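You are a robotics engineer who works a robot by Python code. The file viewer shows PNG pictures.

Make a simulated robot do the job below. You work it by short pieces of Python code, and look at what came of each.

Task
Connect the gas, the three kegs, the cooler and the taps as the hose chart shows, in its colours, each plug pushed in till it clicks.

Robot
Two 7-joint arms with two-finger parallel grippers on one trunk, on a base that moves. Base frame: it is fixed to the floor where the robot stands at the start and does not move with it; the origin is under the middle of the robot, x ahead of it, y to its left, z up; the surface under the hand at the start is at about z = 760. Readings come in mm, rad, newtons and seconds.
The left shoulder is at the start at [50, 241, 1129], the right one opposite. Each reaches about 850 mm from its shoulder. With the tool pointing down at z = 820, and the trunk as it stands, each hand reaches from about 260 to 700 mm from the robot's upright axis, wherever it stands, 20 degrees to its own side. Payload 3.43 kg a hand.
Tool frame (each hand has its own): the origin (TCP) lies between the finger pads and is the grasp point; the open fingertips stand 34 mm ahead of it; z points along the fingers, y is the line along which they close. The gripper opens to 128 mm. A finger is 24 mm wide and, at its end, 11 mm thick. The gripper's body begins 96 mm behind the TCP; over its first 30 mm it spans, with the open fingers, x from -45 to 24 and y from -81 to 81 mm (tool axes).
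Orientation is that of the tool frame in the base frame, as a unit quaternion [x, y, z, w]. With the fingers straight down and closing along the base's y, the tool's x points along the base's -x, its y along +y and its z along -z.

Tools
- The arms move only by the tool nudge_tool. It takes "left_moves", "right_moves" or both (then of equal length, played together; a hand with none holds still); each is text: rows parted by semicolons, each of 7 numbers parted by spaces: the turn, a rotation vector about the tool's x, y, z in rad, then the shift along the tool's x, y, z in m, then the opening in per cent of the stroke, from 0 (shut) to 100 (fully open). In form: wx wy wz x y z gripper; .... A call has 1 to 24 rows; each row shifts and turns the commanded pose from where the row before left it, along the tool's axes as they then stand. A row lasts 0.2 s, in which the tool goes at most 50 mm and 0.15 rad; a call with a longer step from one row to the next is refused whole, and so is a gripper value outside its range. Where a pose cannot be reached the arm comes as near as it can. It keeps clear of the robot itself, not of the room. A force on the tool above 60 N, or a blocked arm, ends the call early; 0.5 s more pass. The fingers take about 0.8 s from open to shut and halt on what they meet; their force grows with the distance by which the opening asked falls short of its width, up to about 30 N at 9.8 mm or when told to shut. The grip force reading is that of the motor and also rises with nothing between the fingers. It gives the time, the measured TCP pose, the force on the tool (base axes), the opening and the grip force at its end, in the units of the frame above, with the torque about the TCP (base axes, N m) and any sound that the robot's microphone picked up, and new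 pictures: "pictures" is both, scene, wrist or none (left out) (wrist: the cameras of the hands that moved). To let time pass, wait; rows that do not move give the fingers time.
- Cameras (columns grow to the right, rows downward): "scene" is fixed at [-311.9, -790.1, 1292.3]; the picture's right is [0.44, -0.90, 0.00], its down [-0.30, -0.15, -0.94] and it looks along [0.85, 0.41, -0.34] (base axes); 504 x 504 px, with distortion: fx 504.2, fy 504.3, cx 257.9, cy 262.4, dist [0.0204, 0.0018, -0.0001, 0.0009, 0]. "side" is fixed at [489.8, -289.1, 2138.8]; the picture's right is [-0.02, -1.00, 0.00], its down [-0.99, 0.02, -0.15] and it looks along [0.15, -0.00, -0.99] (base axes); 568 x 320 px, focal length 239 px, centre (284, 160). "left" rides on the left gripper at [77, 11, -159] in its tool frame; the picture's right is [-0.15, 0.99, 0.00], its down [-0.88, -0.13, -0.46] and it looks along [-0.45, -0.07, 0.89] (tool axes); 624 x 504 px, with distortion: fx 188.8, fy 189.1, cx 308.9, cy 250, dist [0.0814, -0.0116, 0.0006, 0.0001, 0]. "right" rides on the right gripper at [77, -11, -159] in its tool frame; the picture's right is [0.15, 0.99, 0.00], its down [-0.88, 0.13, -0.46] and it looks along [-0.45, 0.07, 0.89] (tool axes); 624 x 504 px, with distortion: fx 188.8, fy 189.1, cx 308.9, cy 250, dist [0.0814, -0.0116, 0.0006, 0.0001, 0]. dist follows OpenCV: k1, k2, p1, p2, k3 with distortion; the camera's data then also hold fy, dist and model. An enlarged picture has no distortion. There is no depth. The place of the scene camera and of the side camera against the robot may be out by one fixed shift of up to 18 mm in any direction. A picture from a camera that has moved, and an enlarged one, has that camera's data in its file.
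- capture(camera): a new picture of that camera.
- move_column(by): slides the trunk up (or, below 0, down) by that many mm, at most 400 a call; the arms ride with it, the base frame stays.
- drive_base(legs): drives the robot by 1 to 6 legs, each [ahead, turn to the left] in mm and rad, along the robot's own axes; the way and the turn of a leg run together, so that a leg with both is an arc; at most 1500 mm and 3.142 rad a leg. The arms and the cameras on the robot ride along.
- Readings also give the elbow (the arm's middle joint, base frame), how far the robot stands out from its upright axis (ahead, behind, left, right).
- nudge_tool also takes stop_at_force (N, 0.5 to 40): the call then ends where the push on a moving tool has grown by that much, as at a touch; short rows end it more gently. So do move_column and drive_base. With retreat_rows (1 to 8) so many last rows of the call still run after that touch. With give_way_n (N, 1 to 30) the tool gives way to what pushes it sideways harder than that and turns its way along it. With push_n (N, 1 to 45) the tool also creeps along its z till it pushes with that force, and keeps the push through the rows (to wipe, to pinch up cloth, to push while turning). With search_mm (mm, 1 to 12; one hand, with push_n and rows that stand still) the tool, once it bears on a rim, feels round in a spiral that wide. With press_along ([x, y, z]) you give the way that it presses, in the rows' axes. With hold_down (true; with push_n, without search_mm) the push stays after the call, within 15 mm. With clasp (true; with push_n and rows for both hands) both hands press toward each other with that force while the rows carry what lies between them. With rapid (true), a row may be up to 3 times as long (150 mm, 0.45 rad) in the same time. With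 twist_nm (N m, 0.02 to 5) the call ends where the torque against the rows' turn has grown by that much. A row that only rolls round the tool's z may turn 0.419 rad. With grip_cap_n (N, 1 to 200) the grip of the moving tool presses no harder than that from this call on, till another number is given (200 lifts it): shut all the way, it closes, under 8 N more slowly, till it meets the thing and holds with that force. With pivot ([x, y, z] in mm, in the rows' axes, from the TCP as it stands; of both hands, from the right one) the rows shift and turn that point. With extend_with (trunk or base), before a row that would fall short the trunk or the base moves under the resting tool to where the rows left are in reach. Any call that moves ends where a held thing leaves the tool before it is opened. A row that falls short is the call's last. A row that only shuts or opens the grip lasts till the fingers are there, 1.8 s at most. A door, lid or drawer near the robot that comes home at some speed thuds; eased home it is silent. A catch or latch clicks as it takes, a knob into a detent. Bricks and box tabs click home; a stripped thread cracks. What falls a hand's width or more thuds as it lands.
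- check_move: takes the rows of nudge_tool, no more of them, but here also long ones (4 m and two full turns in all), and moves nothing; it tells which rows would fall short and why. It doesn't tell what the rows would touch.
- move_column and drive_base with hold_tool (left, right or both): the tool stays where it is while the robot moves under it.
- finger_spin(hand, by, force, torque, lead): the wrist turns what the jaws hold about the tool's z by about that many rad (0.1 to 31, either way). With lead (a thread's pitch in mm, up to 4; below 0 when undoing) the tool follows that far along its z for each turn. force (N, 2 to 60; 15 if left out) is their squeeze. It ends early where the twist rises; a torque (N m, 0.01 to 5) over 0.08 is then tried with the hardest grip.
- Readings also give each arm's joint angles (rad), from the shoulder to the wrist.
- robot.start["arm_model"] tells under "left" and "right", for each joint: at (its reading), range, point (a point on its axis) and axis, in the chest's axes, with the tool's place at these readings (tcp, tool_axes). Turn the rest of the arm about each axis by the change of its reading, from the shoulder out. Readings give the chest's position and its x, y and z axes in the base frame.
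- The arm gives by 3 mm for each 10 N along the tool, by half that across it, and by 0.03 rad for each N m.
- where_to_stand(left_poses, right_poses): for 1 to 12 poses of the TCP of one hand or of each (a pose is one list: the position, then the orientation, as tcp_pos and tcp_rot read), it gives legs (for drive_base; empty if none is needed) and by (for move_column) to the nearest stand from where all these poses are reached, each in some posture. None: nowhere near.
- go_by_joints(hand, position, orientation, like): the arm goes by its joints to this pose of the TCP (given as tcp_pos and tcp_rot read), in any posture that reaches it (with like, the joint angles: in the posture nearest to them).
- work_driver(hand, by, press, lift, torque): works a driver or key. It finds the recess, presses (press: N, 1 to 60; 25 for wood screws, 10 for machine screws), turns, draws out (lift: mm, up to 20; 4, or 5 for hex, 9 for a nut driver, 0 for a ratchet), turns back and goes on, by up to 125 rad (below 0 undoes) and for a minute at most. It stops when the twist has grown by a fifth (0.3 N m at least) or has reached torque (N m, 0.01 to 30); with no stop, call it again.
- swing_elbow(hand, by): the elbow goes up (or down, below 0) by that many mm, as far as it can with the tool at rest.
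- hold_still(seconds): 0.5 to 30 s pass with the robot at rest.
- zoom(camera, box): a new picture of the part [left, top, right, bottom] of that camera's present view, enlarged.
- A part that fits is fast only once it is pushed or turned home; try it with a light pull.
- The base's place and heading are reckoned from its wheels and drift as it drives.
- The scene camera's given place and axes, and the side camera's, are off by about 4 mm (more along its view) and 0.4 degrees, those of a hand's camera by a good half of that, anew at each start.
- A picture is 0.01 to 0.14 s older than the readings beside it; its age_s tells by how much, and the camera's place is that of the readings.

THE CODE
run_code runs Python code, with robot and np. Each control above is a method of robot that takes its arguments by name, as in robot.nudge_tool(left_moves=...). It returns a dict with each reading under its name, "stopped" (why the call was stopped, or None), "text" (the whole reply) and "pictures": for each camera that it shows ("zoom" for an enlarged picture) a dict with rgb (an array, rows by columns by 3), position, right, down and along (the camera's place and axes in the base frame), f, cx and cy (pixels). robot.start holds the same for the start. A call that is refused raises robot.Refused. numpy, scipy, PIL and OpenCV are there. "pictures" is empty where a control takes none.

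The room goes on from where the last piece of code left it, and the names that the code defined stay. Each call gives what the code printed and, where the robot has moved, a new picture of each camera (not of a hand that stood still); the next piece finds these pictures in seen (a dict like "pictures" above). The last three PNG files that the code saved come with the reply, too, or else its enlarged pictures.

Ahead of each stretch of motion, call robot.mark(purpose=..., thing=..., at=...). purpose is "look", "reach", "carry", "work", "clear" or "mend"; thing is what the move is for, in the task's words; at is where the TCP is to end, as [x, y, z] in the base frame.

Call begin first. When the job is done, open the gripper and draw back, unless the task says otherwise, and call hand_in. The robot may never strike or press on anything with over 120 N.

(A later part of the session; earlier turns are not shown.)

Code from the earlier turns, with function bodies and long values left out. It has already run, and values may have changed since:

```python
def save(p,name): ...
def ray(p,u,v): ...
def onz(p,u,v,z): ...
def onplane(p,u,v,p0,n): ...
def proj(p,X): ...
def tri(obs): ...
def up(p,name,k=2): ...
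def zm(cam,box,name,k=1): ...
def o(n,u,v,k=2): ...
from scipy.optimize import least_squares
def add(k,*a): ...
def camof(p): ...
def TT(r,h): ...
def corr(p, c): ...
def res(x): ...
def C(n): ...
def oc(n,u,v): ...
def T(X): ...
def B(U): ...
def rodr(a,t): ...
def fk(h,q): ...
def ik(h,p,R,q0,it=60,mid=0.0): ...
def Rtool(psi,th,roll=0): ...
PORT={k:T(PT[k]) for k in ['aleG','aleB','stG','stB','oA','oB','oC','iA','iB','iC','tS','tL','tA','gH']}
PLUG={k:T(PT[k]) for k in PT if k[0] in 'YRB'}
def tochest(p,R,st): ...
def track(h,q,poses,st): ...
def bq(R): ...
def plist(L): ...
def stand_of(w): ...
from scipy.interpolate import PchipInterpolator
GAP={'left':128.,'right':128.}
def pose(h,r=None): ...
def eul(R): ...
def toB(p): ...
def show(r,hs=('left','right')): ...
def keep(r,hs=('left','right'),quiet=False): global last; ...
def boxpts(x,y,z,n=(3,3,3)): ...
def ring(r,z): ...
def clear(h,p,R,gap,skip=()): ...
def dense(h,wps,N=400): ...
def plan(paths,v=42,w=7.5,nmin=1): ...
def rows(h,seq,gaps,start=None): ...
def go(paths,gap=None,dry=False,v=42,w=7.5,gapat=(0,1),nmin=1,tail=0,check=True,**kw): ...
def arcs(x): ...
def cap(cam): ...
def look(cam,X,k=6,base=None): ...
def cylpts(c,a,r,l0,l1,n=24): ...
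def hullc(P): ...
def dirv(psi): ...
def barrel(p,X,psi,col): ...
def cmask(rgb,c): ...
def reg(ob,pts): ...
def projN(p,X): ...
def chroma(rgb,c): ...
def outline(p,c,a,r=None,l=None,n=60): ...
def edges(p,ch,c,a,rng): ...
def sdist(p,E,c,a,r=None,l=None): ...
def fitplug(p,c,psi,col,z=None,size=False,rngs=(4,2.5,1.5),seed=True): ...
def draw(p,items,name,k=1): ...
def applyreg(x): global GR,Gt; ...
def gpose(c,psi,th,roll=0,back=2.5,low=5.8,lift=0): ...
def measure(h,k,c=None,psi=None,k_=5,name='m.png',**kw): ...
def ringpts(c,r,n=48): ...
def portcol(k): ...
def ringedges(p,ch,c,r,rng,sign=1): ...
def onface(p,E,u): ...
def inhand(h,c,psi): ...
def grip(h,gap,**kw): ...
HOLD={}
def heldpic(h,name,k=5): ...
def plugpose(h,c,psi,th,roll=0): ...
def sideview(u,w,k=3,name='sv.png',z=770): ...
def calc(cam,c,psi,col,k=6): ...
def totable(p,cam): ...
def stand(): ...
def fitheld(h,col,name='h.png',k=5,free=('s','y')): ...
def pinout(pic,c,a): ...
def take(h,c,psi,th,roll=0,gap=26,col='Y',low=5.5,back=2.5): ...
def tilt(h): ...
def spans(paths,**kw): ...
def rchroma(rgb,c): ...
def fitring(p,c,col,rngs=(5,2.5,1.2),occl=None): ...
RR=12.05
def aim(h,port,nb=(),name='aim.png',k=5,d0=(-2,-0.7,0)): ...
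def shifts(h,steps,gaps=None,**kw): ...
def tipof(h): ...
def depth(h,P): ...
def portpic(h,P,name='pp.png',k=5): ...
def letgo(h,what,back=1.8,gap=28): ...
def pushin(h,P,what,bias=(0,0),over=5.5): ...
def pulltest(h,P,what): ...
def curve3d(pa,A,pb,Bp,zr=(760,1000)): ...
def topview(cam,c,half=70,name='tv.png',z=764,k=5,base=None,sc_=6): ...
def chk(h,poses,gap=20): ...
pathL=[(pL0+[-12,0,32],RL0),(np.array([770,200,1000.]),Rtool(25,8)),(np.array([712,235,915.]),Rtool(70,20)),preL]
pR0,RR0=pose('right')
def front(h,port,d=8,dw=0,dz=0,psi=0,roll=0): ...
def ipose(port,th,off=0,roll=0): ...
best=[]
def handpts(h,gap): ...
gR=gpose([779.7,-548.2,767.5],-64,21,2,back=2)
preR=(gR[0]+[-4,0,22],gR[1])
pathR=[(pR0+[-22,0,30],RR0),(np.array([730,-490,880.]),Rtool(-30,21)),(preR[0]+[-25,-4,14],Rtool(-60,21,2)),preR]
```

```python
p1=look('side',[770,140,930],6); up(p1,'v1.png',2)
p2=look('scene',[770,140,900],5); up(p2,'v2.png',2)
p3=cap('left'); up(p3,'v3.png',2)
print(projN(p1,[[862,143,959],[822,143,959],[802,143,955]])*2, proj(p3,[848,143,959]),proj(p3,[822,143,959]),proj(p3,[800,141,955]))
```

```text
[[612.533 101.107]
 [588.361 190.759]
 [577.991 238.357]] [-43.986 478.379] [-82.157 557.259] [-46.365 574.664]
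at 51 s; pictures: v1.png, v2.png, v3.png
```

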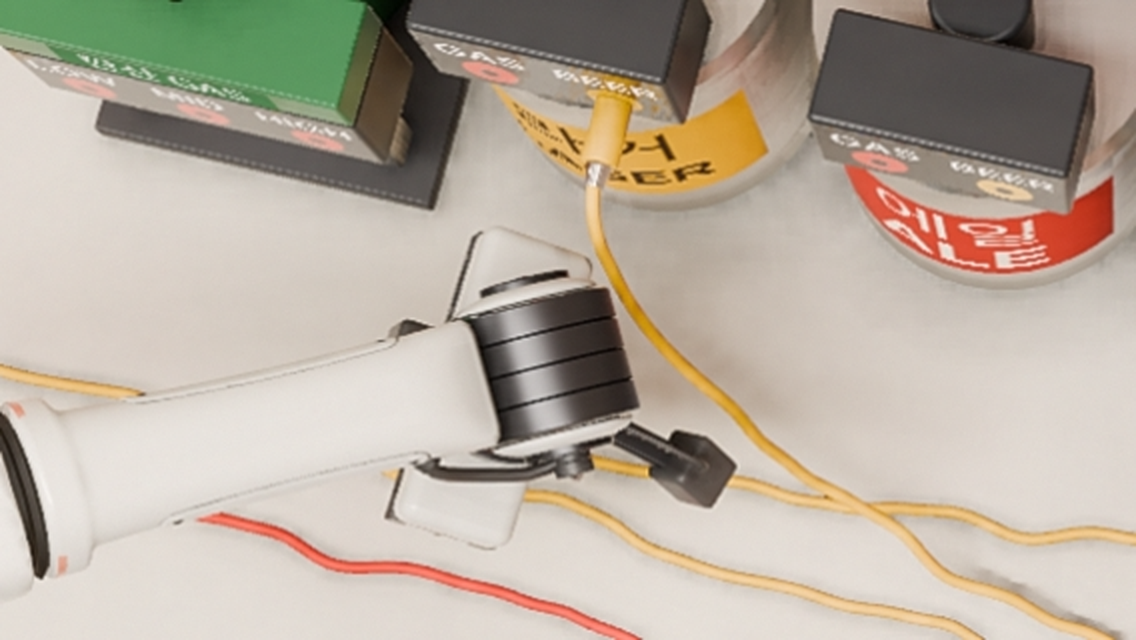

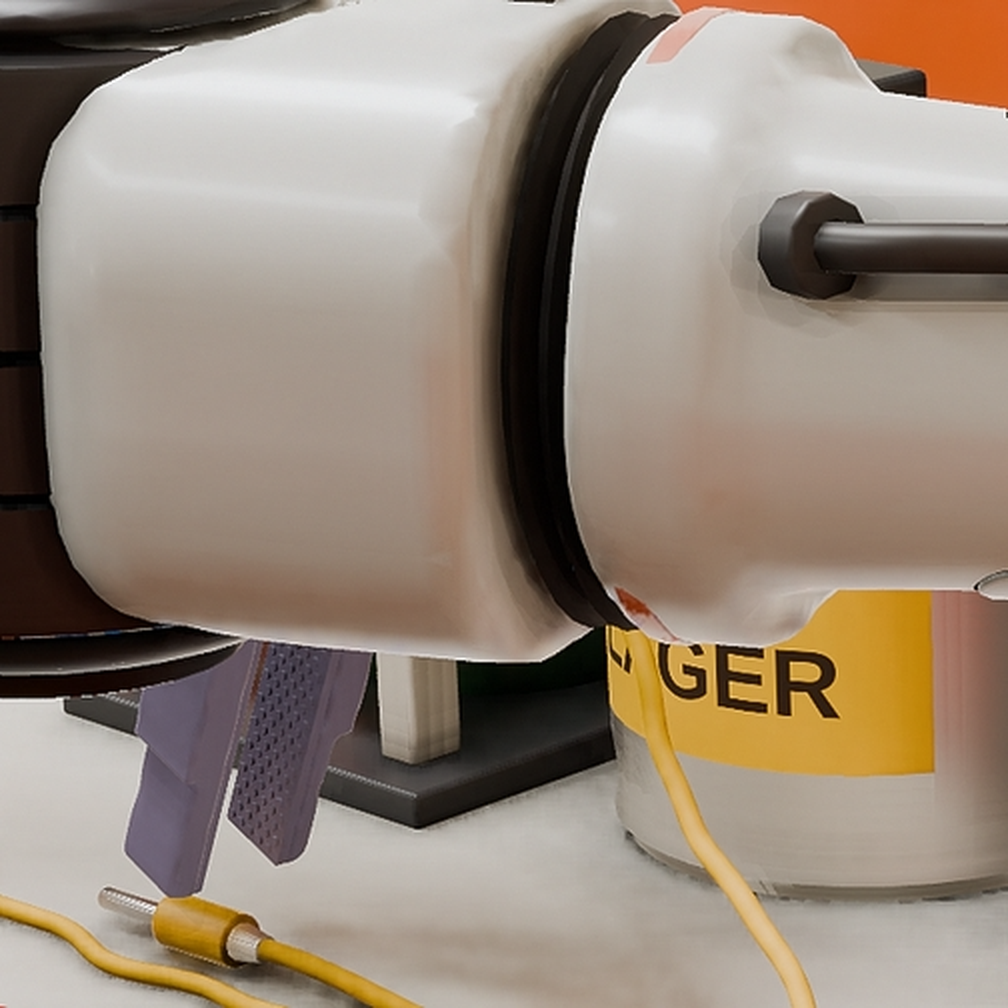

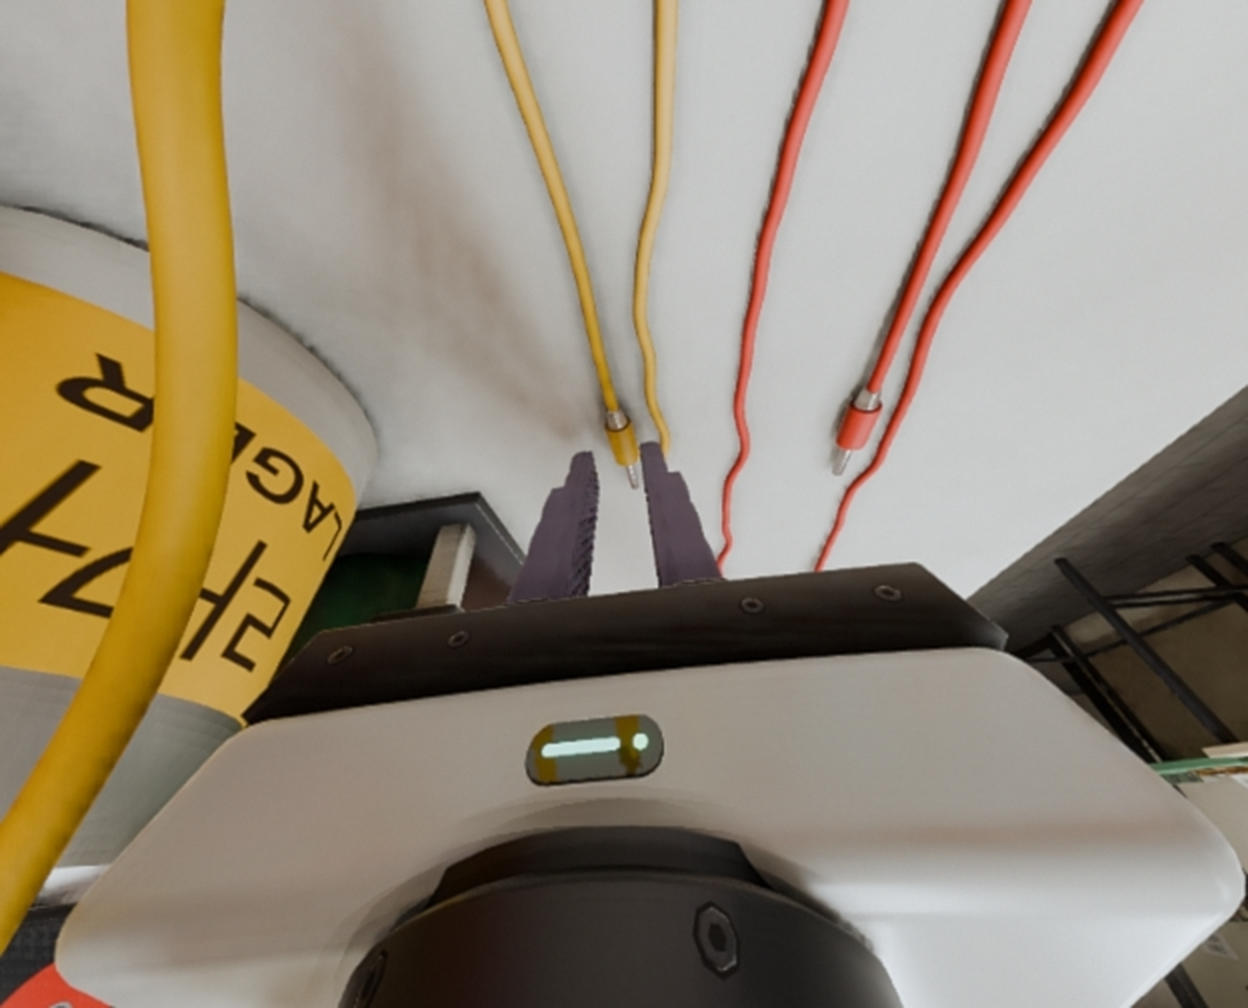

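```python
a1=gpose([735.0,234.9,767.5],90,20,back=1.5); a2=gpose([740.3,234.9,767.5],90,20,back=1.5,low=5.5)
pathL=[(a1[0]+[0,0,14],a1[1]),(a1[0]+[0.5,0,5.2],a1[1]),(a2[0]+[0,0,4.3],a2[1]),a2]
gR=gpose([778.0,-549.4,767.5],-64,21,2,back=2.5,low=5.2)
pathR=[(gR[0]+[-1,0,12],gR[1]),gR]
r=go({'left':pathL,'right':pathR},v=5,w=3,check=False,tail=1)
print((pose('left')[0]-a2[0]).round(1),(pose('right')[0]-gR[0]).round(1))
up(look('left',[737,240,767],4),'m1.png'); up(look('right',[778,-552,767],4),'m2.png',1); up(look('left',[737,240,767],4),'m1.png',1)
```

```text
left 9 rows; least clearance 56.3 ('body', 'laBlk', 6) lowest fingertip 761.8
right 9 rows; least clearance 13.5 ('body', 'cooler', 7) lowest fingertip 761.5
left tcp [739.  224.4 796.6] eul [89.8 20.4  0.1] F [-1.  -0.6  0.3] Tq [0.01 0.03 0.02] gap 24.3 0.0 q [ 1.71  0.56 -2.13  1.55 -1.65  1.38 -0.59]
right tcp [ 771.6 -535.   795.8] eul [-63.9  21.2   2. ] F [-0.6 -0.   1.4] Tq [-0.03  0.09  0.  ] gap 35.5 0.1 q [ 1.48  1.09 -1.8   1.49  1.16 -1.24  1.66]
 t 52.8 stopped None {"left joints allow a turn about the tool's z of": [2.269, -3.491], "right joints allow a turn about the tool's z of": [1.396, -4.712]} chest z 1127.1
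[-1.3  2.  -1.3] [ 0.9  2.  -2.3]
at 53 s; pictures: scene, right, left, side, m2.png, m1.png
```

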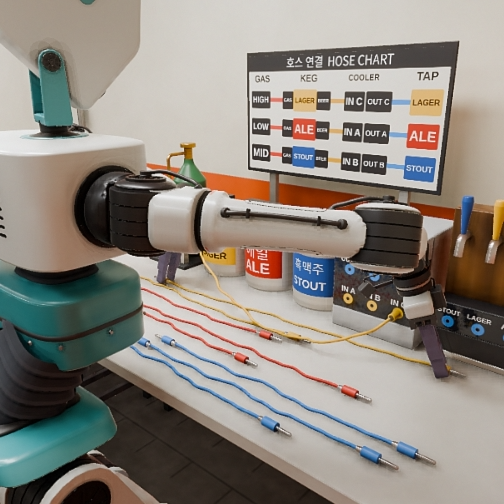

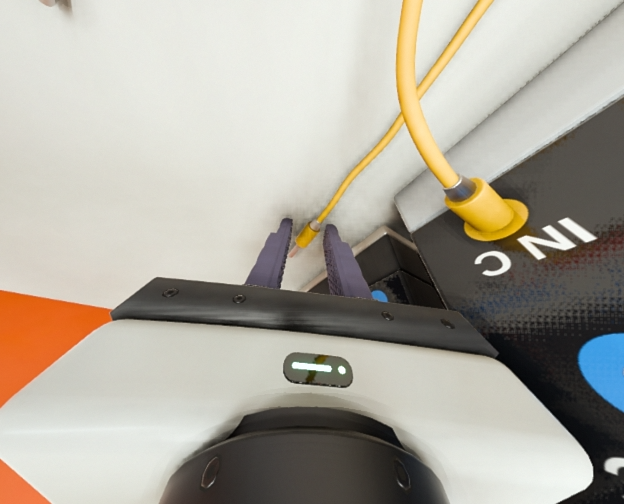

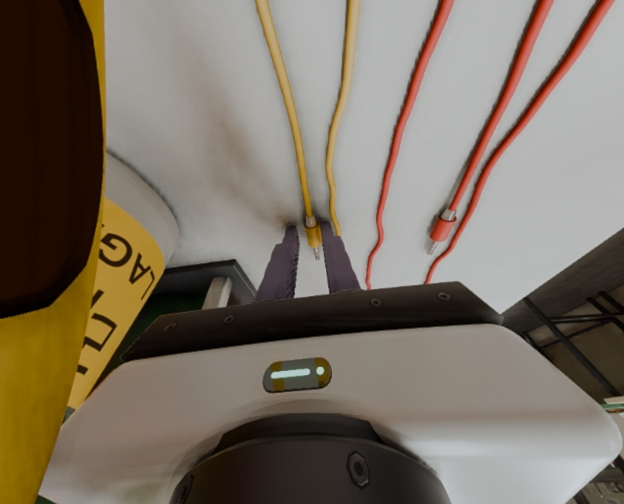

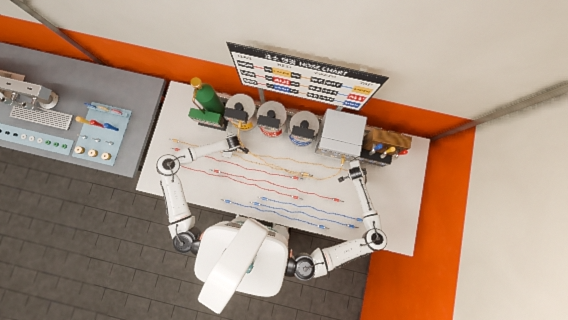

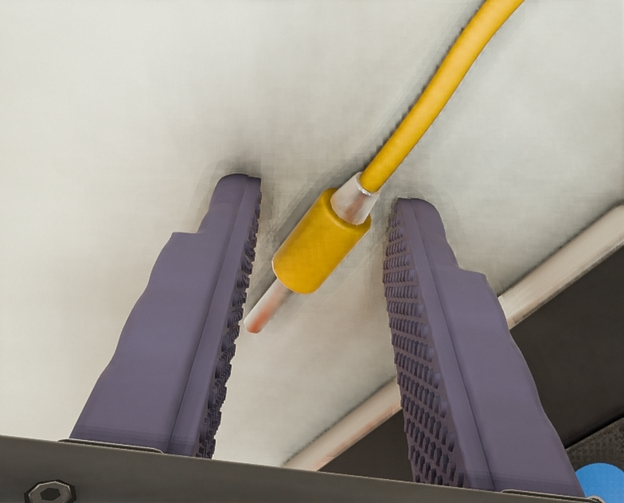

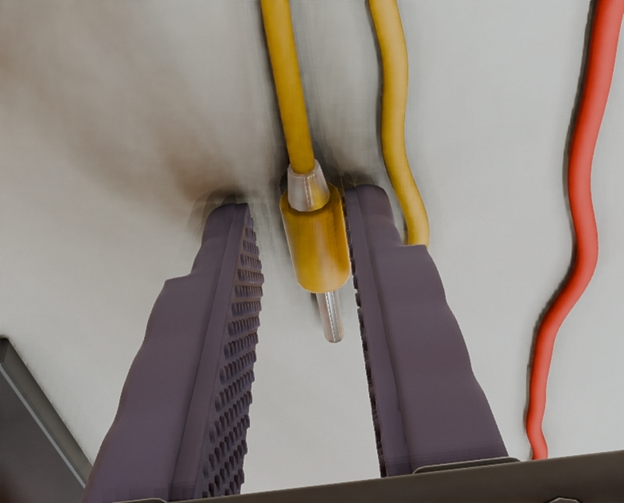

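```python
for h,k,c,ps in [('left','Y2L',[736.5,235,767.5],92),('right','Y2R',[778,-549,767.5],-86.5)]:
    for z in (767.5,766):
        c[2]=z; cc,pp=measure(h,k,c,ps,name=h+'.png',seed=False); ic,ia=inhand(h,cc,pp); print('   ',ic.round(1),ia.round(2))
print(gpose([0,0,0],0,20,back=1.5)[1].T@-gpose([0,0,0],0,20,back=1.5)[0])
```

```text
Y2L left [734.5 234.9 767.5] psi 90.3 vs [-2.  -0.1  0. ] 54 0.95
    [ 0.3  4.5 30.9] [-0.94  0.01  0.35]
Y2L left [734.6 236.5 766. ] psi 89.9 vs [-1.9  1.5  0. ] 54 0.87
    [-0.6  4.4 32.9] [-0.94  0.    0.35]
Y2R right [ 778.5 -547.   767.5] psi -85.8 vs [0.5 2.  0. ] 54 0.83
    [-2.6 -0.1 31.4] [-0.87 -0.37  0.32]
Y2R right [ 779.2 -548.5  766. ] psi -86.2 vs [1.2 0.5 0. ] 54 0.44
    [-3.6 -0.1 33.4] [-0.87 -0.38  0.32]
[-1.41   0.    32.526]
at 53 s; pictures: left.png, right.png
```

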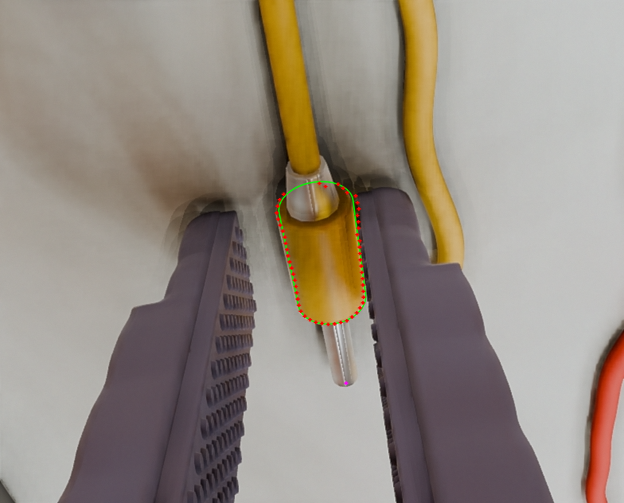

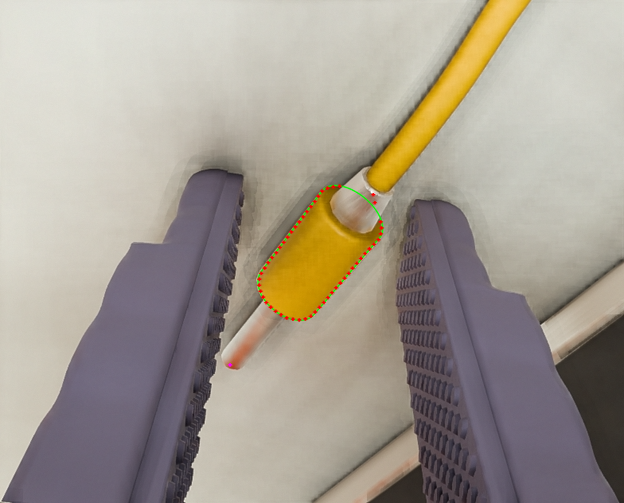

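```python
def gripboth():
    r=keep(robot.nudge_tool(left_moves='0 0 0 0 0 0 0',right_moves='0 0 0 0 0 0 0')); GAP.update(left=0,right=0); return r
r=gripboth()
def axis_t(th): return np.array([-np.cos(np.radians(th)),0,np.sin(np.radians(th))])
HOLD['left']=(np.array([-0.6,0,32.6]),axis_t(20.2)); HOLD['right']=(np.array([-3.3,0,33.2]),axis_t(21.1))
refL=fitheld('left','Y','left.png'); refR=fitheld('right','Y','right.png')
```

```text
left tcp [738.1 224.3 796.7] eul [89.8 20.4  0.1] F [ 0.2 -1.4 -0.1] Tq [ 0.02 -0.   -0.02] gap 14.5 29.7 q [ 1.71  0.56 -2.13  1.55 -1.65  1.38 -0.59]
right tcp [ 771.5 -534.6  795.7] eul [-64.   21.    2.1] F [-0.5  1.   2.6] Tq [ 0.02  0.04 -0.03] gap 14.3 29.6 q [ 1.48  1.09 -1.8   1.5   1.16 -1.23  1.66]
 t 53.6 stopped None {'left_mean force': [-0.25, -0.16, -0.09], 'right_mean force': [-0.77, 0.33, 2.61], "left joints allow a turn about the tool's z of": [2.269, -3.491], "right joints allow a turn about the tool's z of": [1.396, -4.712]} chest z 1127.1
left in hand [-0.64  0.   32.61] shift [ 0.04 -1.1 ] 17
right in hand [-4.04  0.   33.49] shift [0.8 1.1] 19
at 54 s; pictures: scene, right, left, side, left.png, right.png
```

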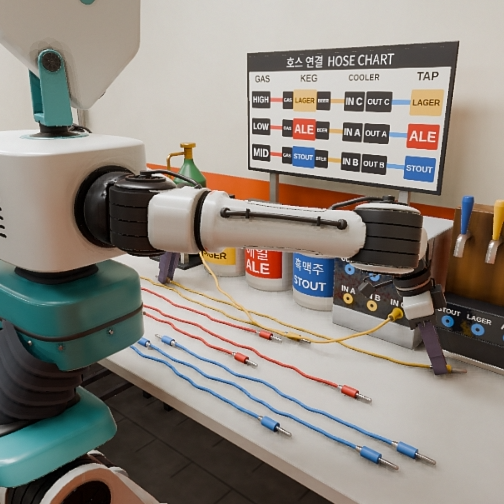

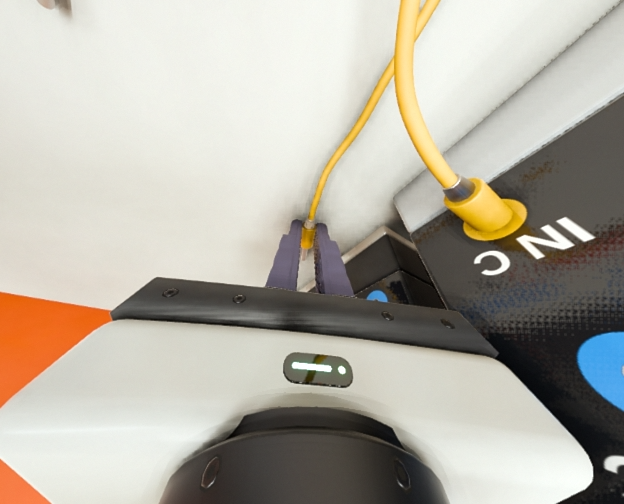

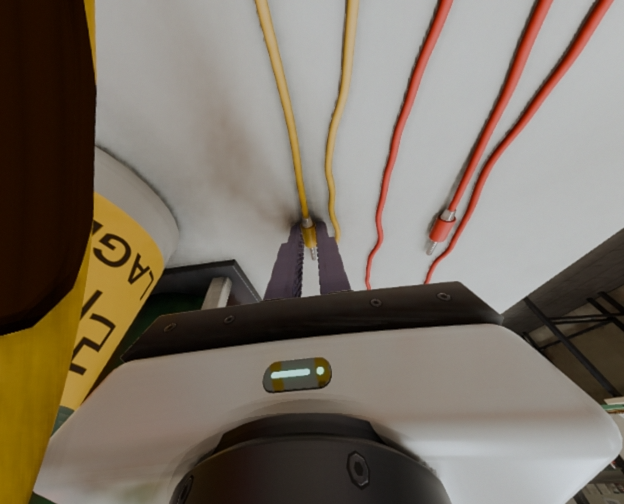

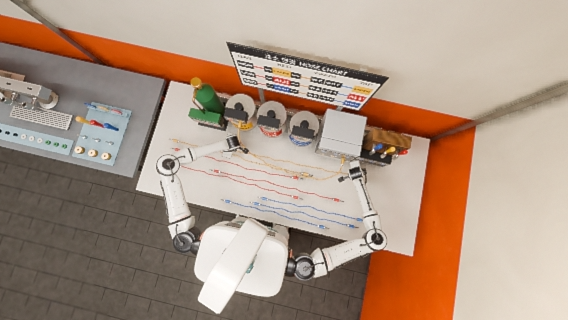

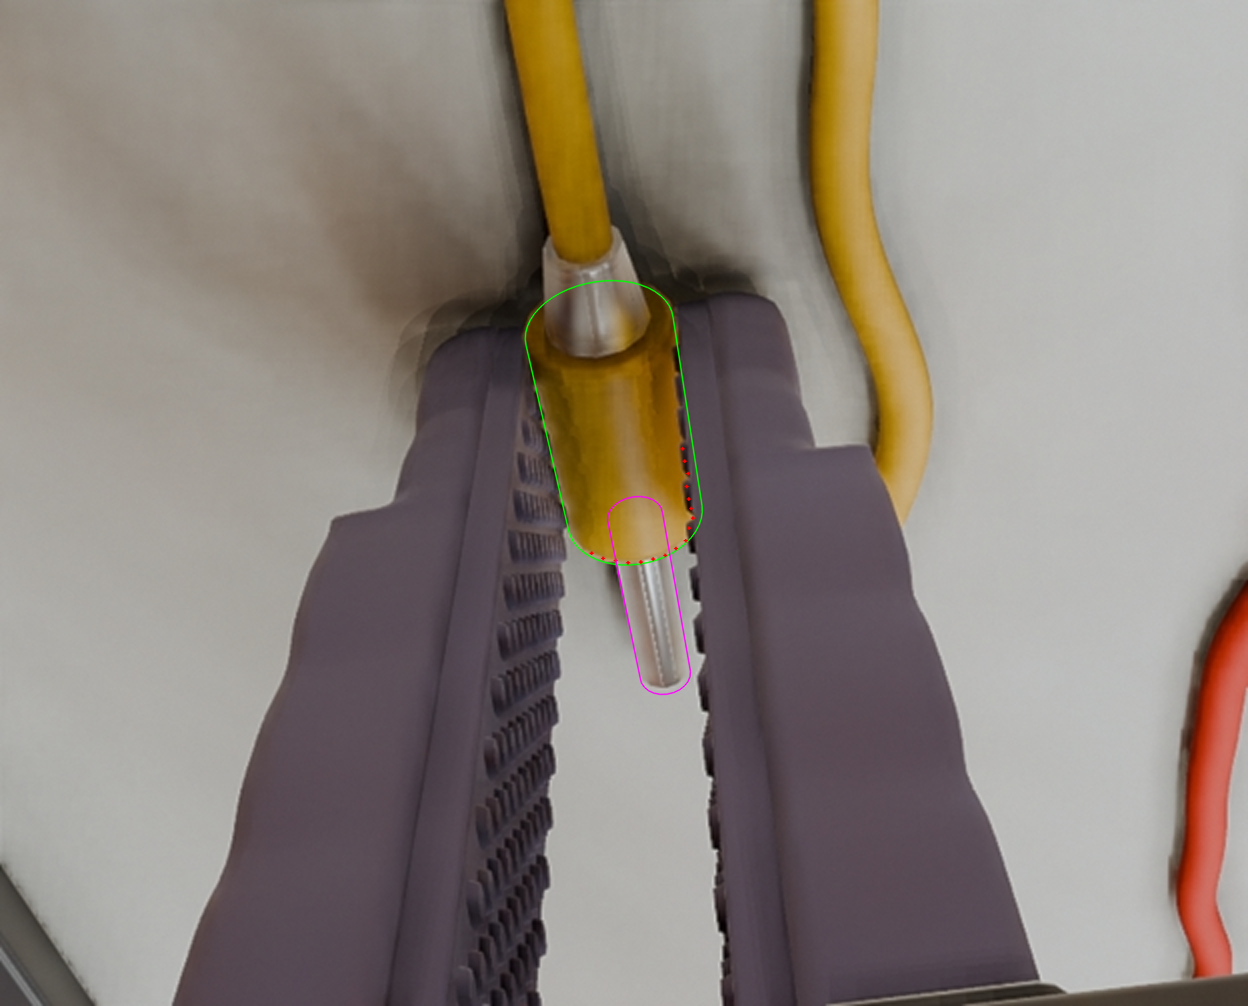

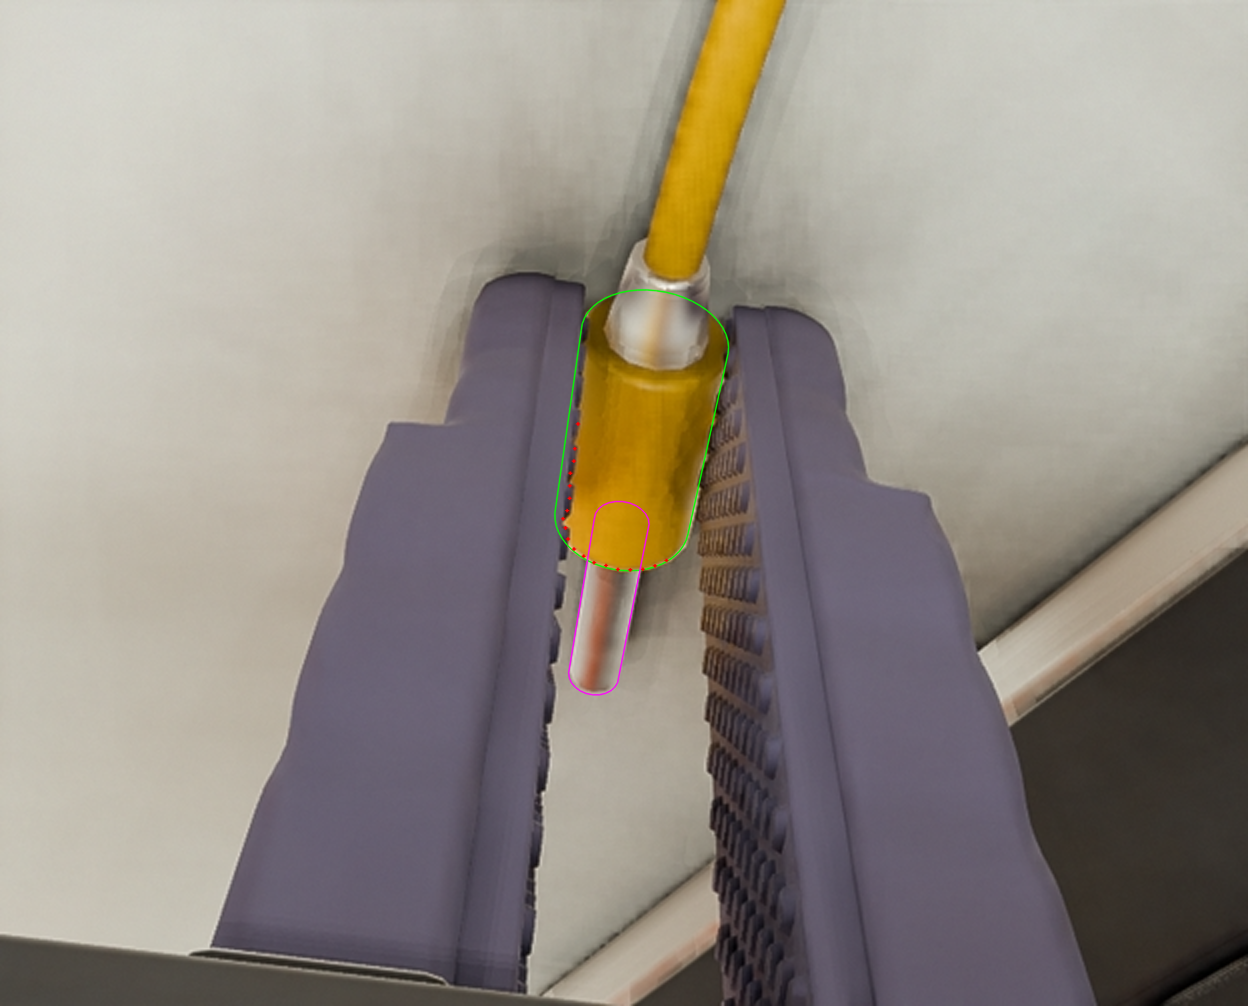

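```python
HOLD['right']=(np.array([-3.7,0,32.7]),axis_t(21.1))
def dense(h,wps,N=400,knots=None):
    p0,Rr=pose(h); W=[np.r_[p0,eul(Rr)]]
    for p,R in wps:
        e=eul(R); e[0]+=360*np.round((W[-1][3]-e[0])/360); W.append(np.r_[p,e])
    W=np.array(W); D=np.diff(W,axis=0); seg=np.maximum(np.linalg.norm(D[:,:3],axis=1)/45,np.linalg.norm(D[:,3:],axis=1)/8)**0.8+1e-6
    if knots=='seg': return seg
    s=np.r_[0,np.cumsum(seg if knots is None else np.array(knots))]
    return PchipInterpolator(s/s[-1],W)(np.linspace(0,1,N))
def plan(paths,v=42,w=7.5,nmin=1):
    kn=None
    if len(paths)==2 and len(paths['left'])==len(paths['right']): kn=list(np.maximum(*[dense(h,wp,knots='seg') for h,wp in paths.items()]))
    Ds={h:dense(h,wp,knots=kn) for h,wp in paths.items()}
    c=np.max([np.maximum(np.linalg.norm(np.diff(D[:,:3],axis=0),axis=1)/v,np.linalg.norm(np.diff(D[:,3:],axis=0),axis=1)/w) for D in Ds.values()],axis=0)
    s=np.r_[0,np.cumsum(c+1e-9)]; n=max(nmin,int(np.ceil(s[-1]+1.4)))
    st=np.ones(n)
    if n>=4: st[0]=st[-1]=0.45; st[1]=st[-2]=0.85
    t=np.cumsum(st)/st.sum()*s[-1]
    return {h:[(x[:3],Rtool(*x[3:])) for x in np.array([np.interp(t,s,D[:,i]) for i in range(6)]).T] for h,D in Ds.items()}
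pl=[plugpose('left',[718,236,785],90,20),plugpose('left',[672,236,828],90,20),plugpose('left',[610,228,885],88,20),plugpose('left',[625,90,1035],52,20,-8),plugpose('left',[715,-135,1045],10,20,-20),front('left','stB',30,-4,10,0,-22),front('left','stB',roll=-22)]
pr=[plugpose('right',[760,-548,787],-66,21,2),plugpose('right',[700,-548,828],-72,21),plugpose('right',[625,-552,885],-74,21),plugpose('right',[630,-520,1000],-48,21),plugpose('right',[690,-420,960],-10,21),front('right','iB',30,-4,14,0,4),front('right','iB',roll=4)]
spans({'left':pl,'right':pr},v=38)
r=go({'left':pl,'right':pr},v=38,dry=True)
```

```text
span [785. 785. 785. 784. 784. 779. 761. 736. 707. 673. 637. 596. 549. 499. 446. 394. 344. 297. 258. 230. 212. 206. 209.]
left 23 rows; least clearance 40.9 ('finger', 'stBlk', 22) lowest fingertip 772.1
right 23 rows; least clearance 20.5 ('body', 'cooler', 0) lowest fingertip 771.8
check: every row is in reach
at 54 s; pictures: scene, side
```

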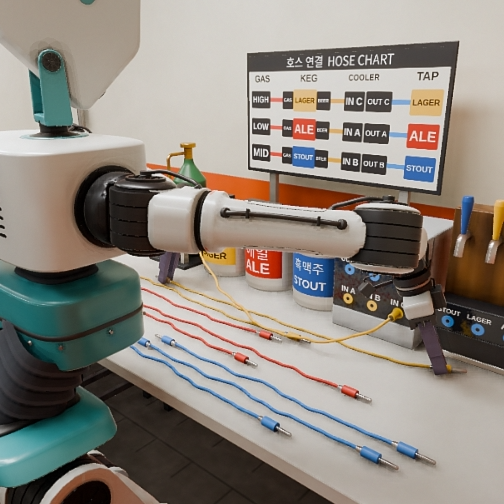

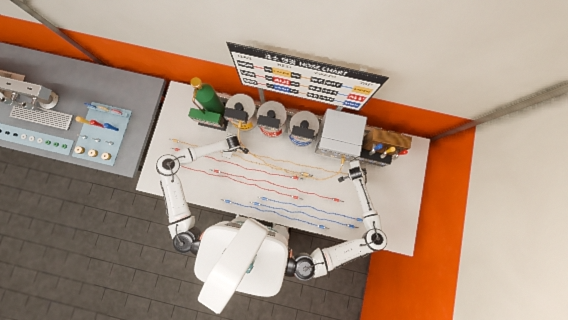

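```python
robot.mark(purpose='carry',thing='second yellow hose, to Stout BEER and cooler IN B',at=toB(pl[-1][0]))
r=go({'left':pl[:3],'right':pr[:3]},v=24,check=False)
sv=sideview(680,-150,2.6)
sc=look('scene',[650,-250,800],2.6); up(sc,'sc.png',2)
```

```text
left 10 rows; least clearance 63.0 ('body', 'manifold', 0) lowest fingertip 767.5
right 10 rows; least clearance 16.7 ('body', 'cooler', 0) lowest fingertip 766.7
left tcp [612.  214.8 918.7] eul [88.2 19.9  0.3] F [ 0.8 -0.3  0.1] Tq [0.01 0.03 0.02] gap 14.5 30.2 q [ 2.03  0.81 -2.06  2.16 -1.5   1.61 -0.35]
right tcp [ 621.9 -540.5  914.5] eul [-73.8  21.    0.4] F [-0.6 -0.   0.4] Tq [-0.01  0.03 -0.02] gap 14.3 30.1 q [ 1.68  1.52 -1.66  2.09  1.23 -1.68  1.84]
 t 56.1 stopped None {"left joints allow a turn about the tool's z of": [2.618, -3.316], "right joints allow a turn about the tool's z of": [1.047, -4.712]} chest z 1128.6
at 57 s; pictures: scene, right, left, side, sv.png, sc.png
```

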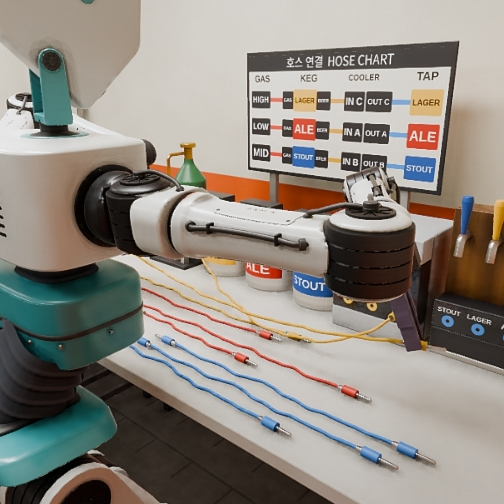

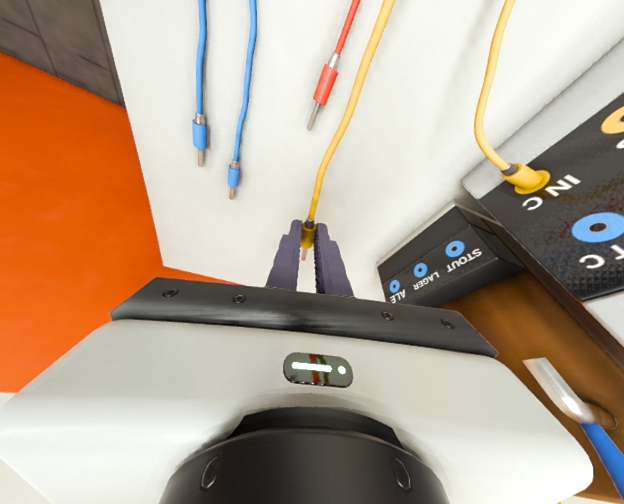

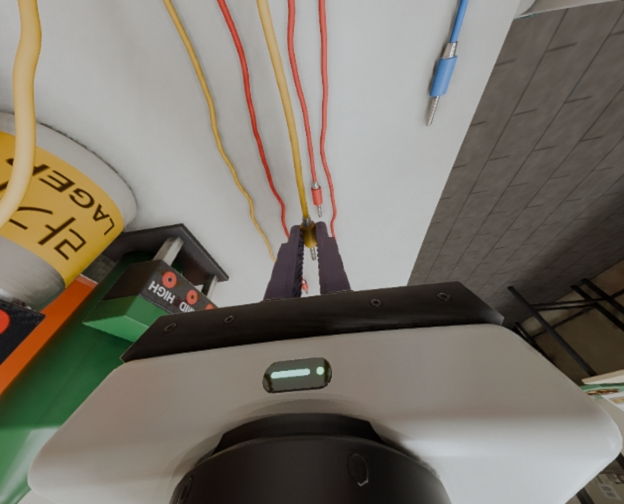

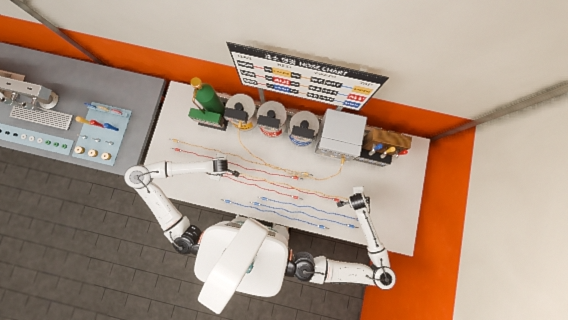

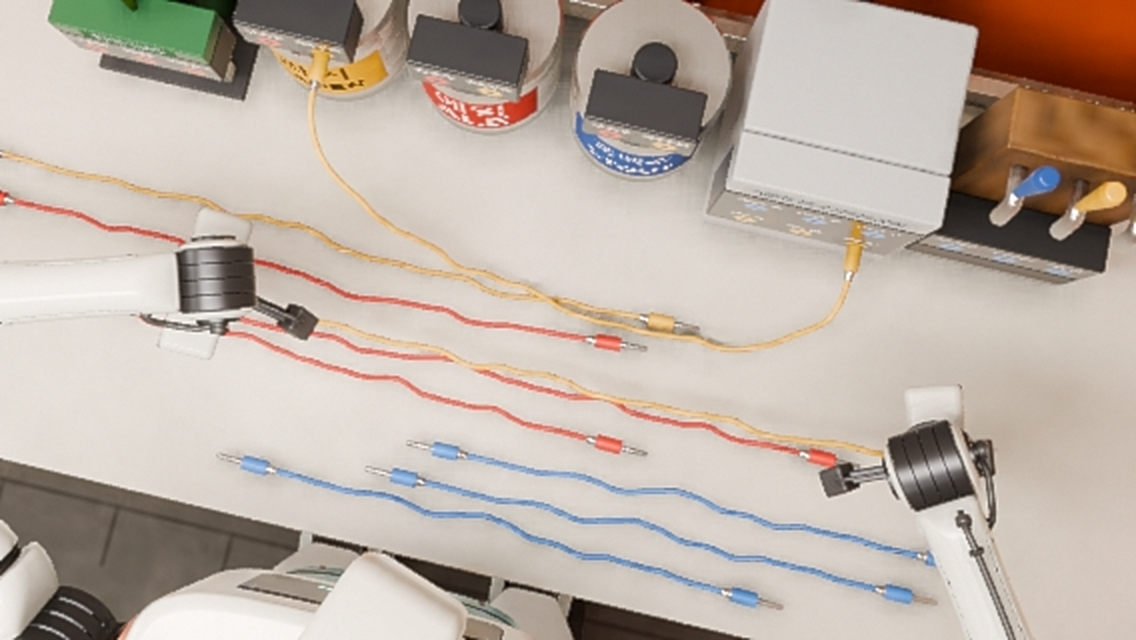

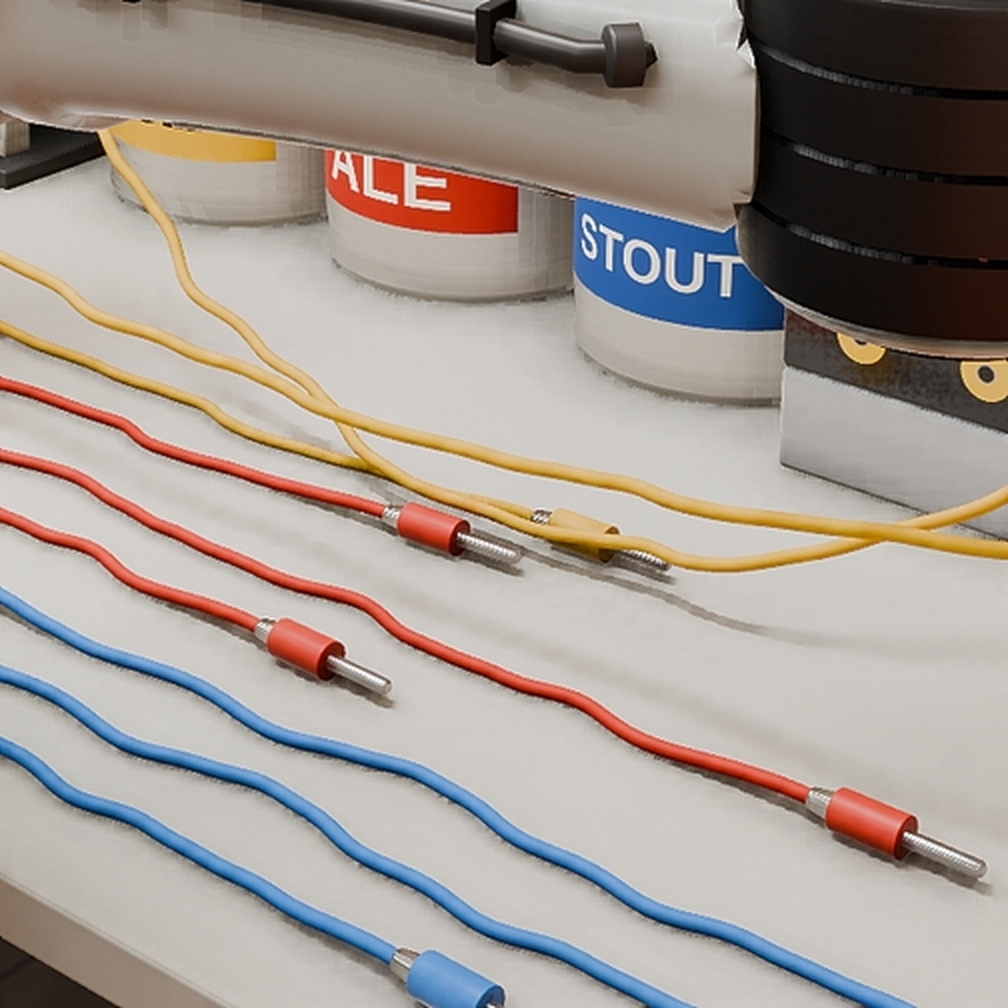

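```python
r=go({'left':pl[3:],'right':pr[3:]},v=36,check=False)
def aim(h,port,nb=(),name='aim.png',k=5,d0=(-1.5,-0.7,0)):
    p,R=pose(h); ic,ia=HOLD[h]; c=p+R@ic; a=R@ia; tip=c+44*a; b=cap(h); D=[]
    for q in [port]+list(nb):
        P=PORT[q]+d0; pic=look(h,0.5*(c+P)+[6,0,0],k,b) if q==port else look(h,P,6,b)
        if q==port: main=pic
        try: cc,rr,E,e=fitring(pic,P,portcol(q))
        except Exception: print(q,'not seen'); continue
        W=onface(pic,E,cc[0]); ok=np.abs(np.hypot(W[:,1]-cc[1],W[:,2]-cc[2])-rr)<0.2
        c2=pic['position']+(cc-pic['position'])*RR/rr; print(' ',q,'by size',(c2-PORT[q]).round(2),ok.sum(),round(e,3))
        if ok.sum()>=25 and np.linalg.norm(c2-PORT[q])<9: D.append((q,pic,E[ok],cc,rr))
    def f(x):
        r=[]
        for q,pic,E,_,_ in D:
            P=PORT[q]+x[:3]; P=P+[-x[5]*(P[1]-PORT[port][1]),0,x[4]*(P[1]-PORT[port][1])]; W=onface(pic,E,P[0]); r+=list((np.hypot(W[:,1]-P[1],W[:,2]-P[2])-RR-x[3])/0.1)
        return np.r_[r,x[3]/0.008,x[4]/0.001,x[5]/0.001,(x[:3]-d0)/8]
    s=least_squares(f,np.r_[d0,0,0,0],x_scale=[1,1,1,.1,.003,.003]); P=PORT[port]+s.x[:3]
    print(h,port,'offset',s.x[:3].round(2),s.x[3:].round(4),'| tip-port',(tip-P).round(2),'axis',a.round(3))
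    draw(main,[(outline(main,c,a)[2],(0,255,0),True),(pinout(main,c,a),(255,0,255),True),(projN(main,ringpts(P,4)),(0,255,255),True),(projN(main,ringpts(P,RR)),(255,0,0),True)],name,2)
    return P
PLa=aim('left','stB',['stG'],'al.png'); PRa=aim('right','iB',['iA'],'ar.png')
sv=sideview(680,-150,2.6)
```

```text
left 19 rows; least clearance 40.9 ('finger', 'stBlk', 18) lowest fingertip 896.4
right 19 rows; least clearance 43.8 ('finger', 'cooler', 18) lowest fingertip 825.7
left tcp [ 781.8 -192.   983.1] eul [  0.1  20.2 -22. ] F [-0.1  0.3  0. ] Tq [-0.01 -0.01 -0.01] gap 14.5 30.2 q [ 1.79  0.01 -1.67  1.31 -1.6   1.09 -1.72]
right tcp [ 751.9 -368.   863.4] eul [-0.2 21.1  3.9] F [-0.4  0.   0.1] Tq [ 0.03 -0.01 -0.03] gap 14.3 30.0 q [ 1.58  1.17 -1.73  1.92  1.3  -1.12  0.84]
 t 62.2 stopped None {"left joints allow a turn about the tool's z of": [1.222, -4.712], "right joints allow a turn about the tool's z of": [2.094, -3.84]} chest z 1127.3
  stB by size [-2.69 -0.13  1.42] 42 0.01
  stG by size [-1.18 -1.08  0.43] 60 0.004
left stB offset [-0.39 -1.1  -0.09] [ 0.019 -0.     0.001] | tip-port [-9.59  1.4  -3.74] axis [1.    0.002 0.001]
  iB by size [-1.68  1.18  0.71] 38 0.026
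  iA by size [-2.16  0.64  1.03] 39 0.005
right iB offset [-0.73  1.31 -0.  ] [ 0.009 -0.001  0.   ] | tip-port [-9.65  1.37  0.42] axis [ 1.    -0.004  0.   ]
at 63 s; pictures: scene, right, left, side, al.png, ar.png, sv.png
```

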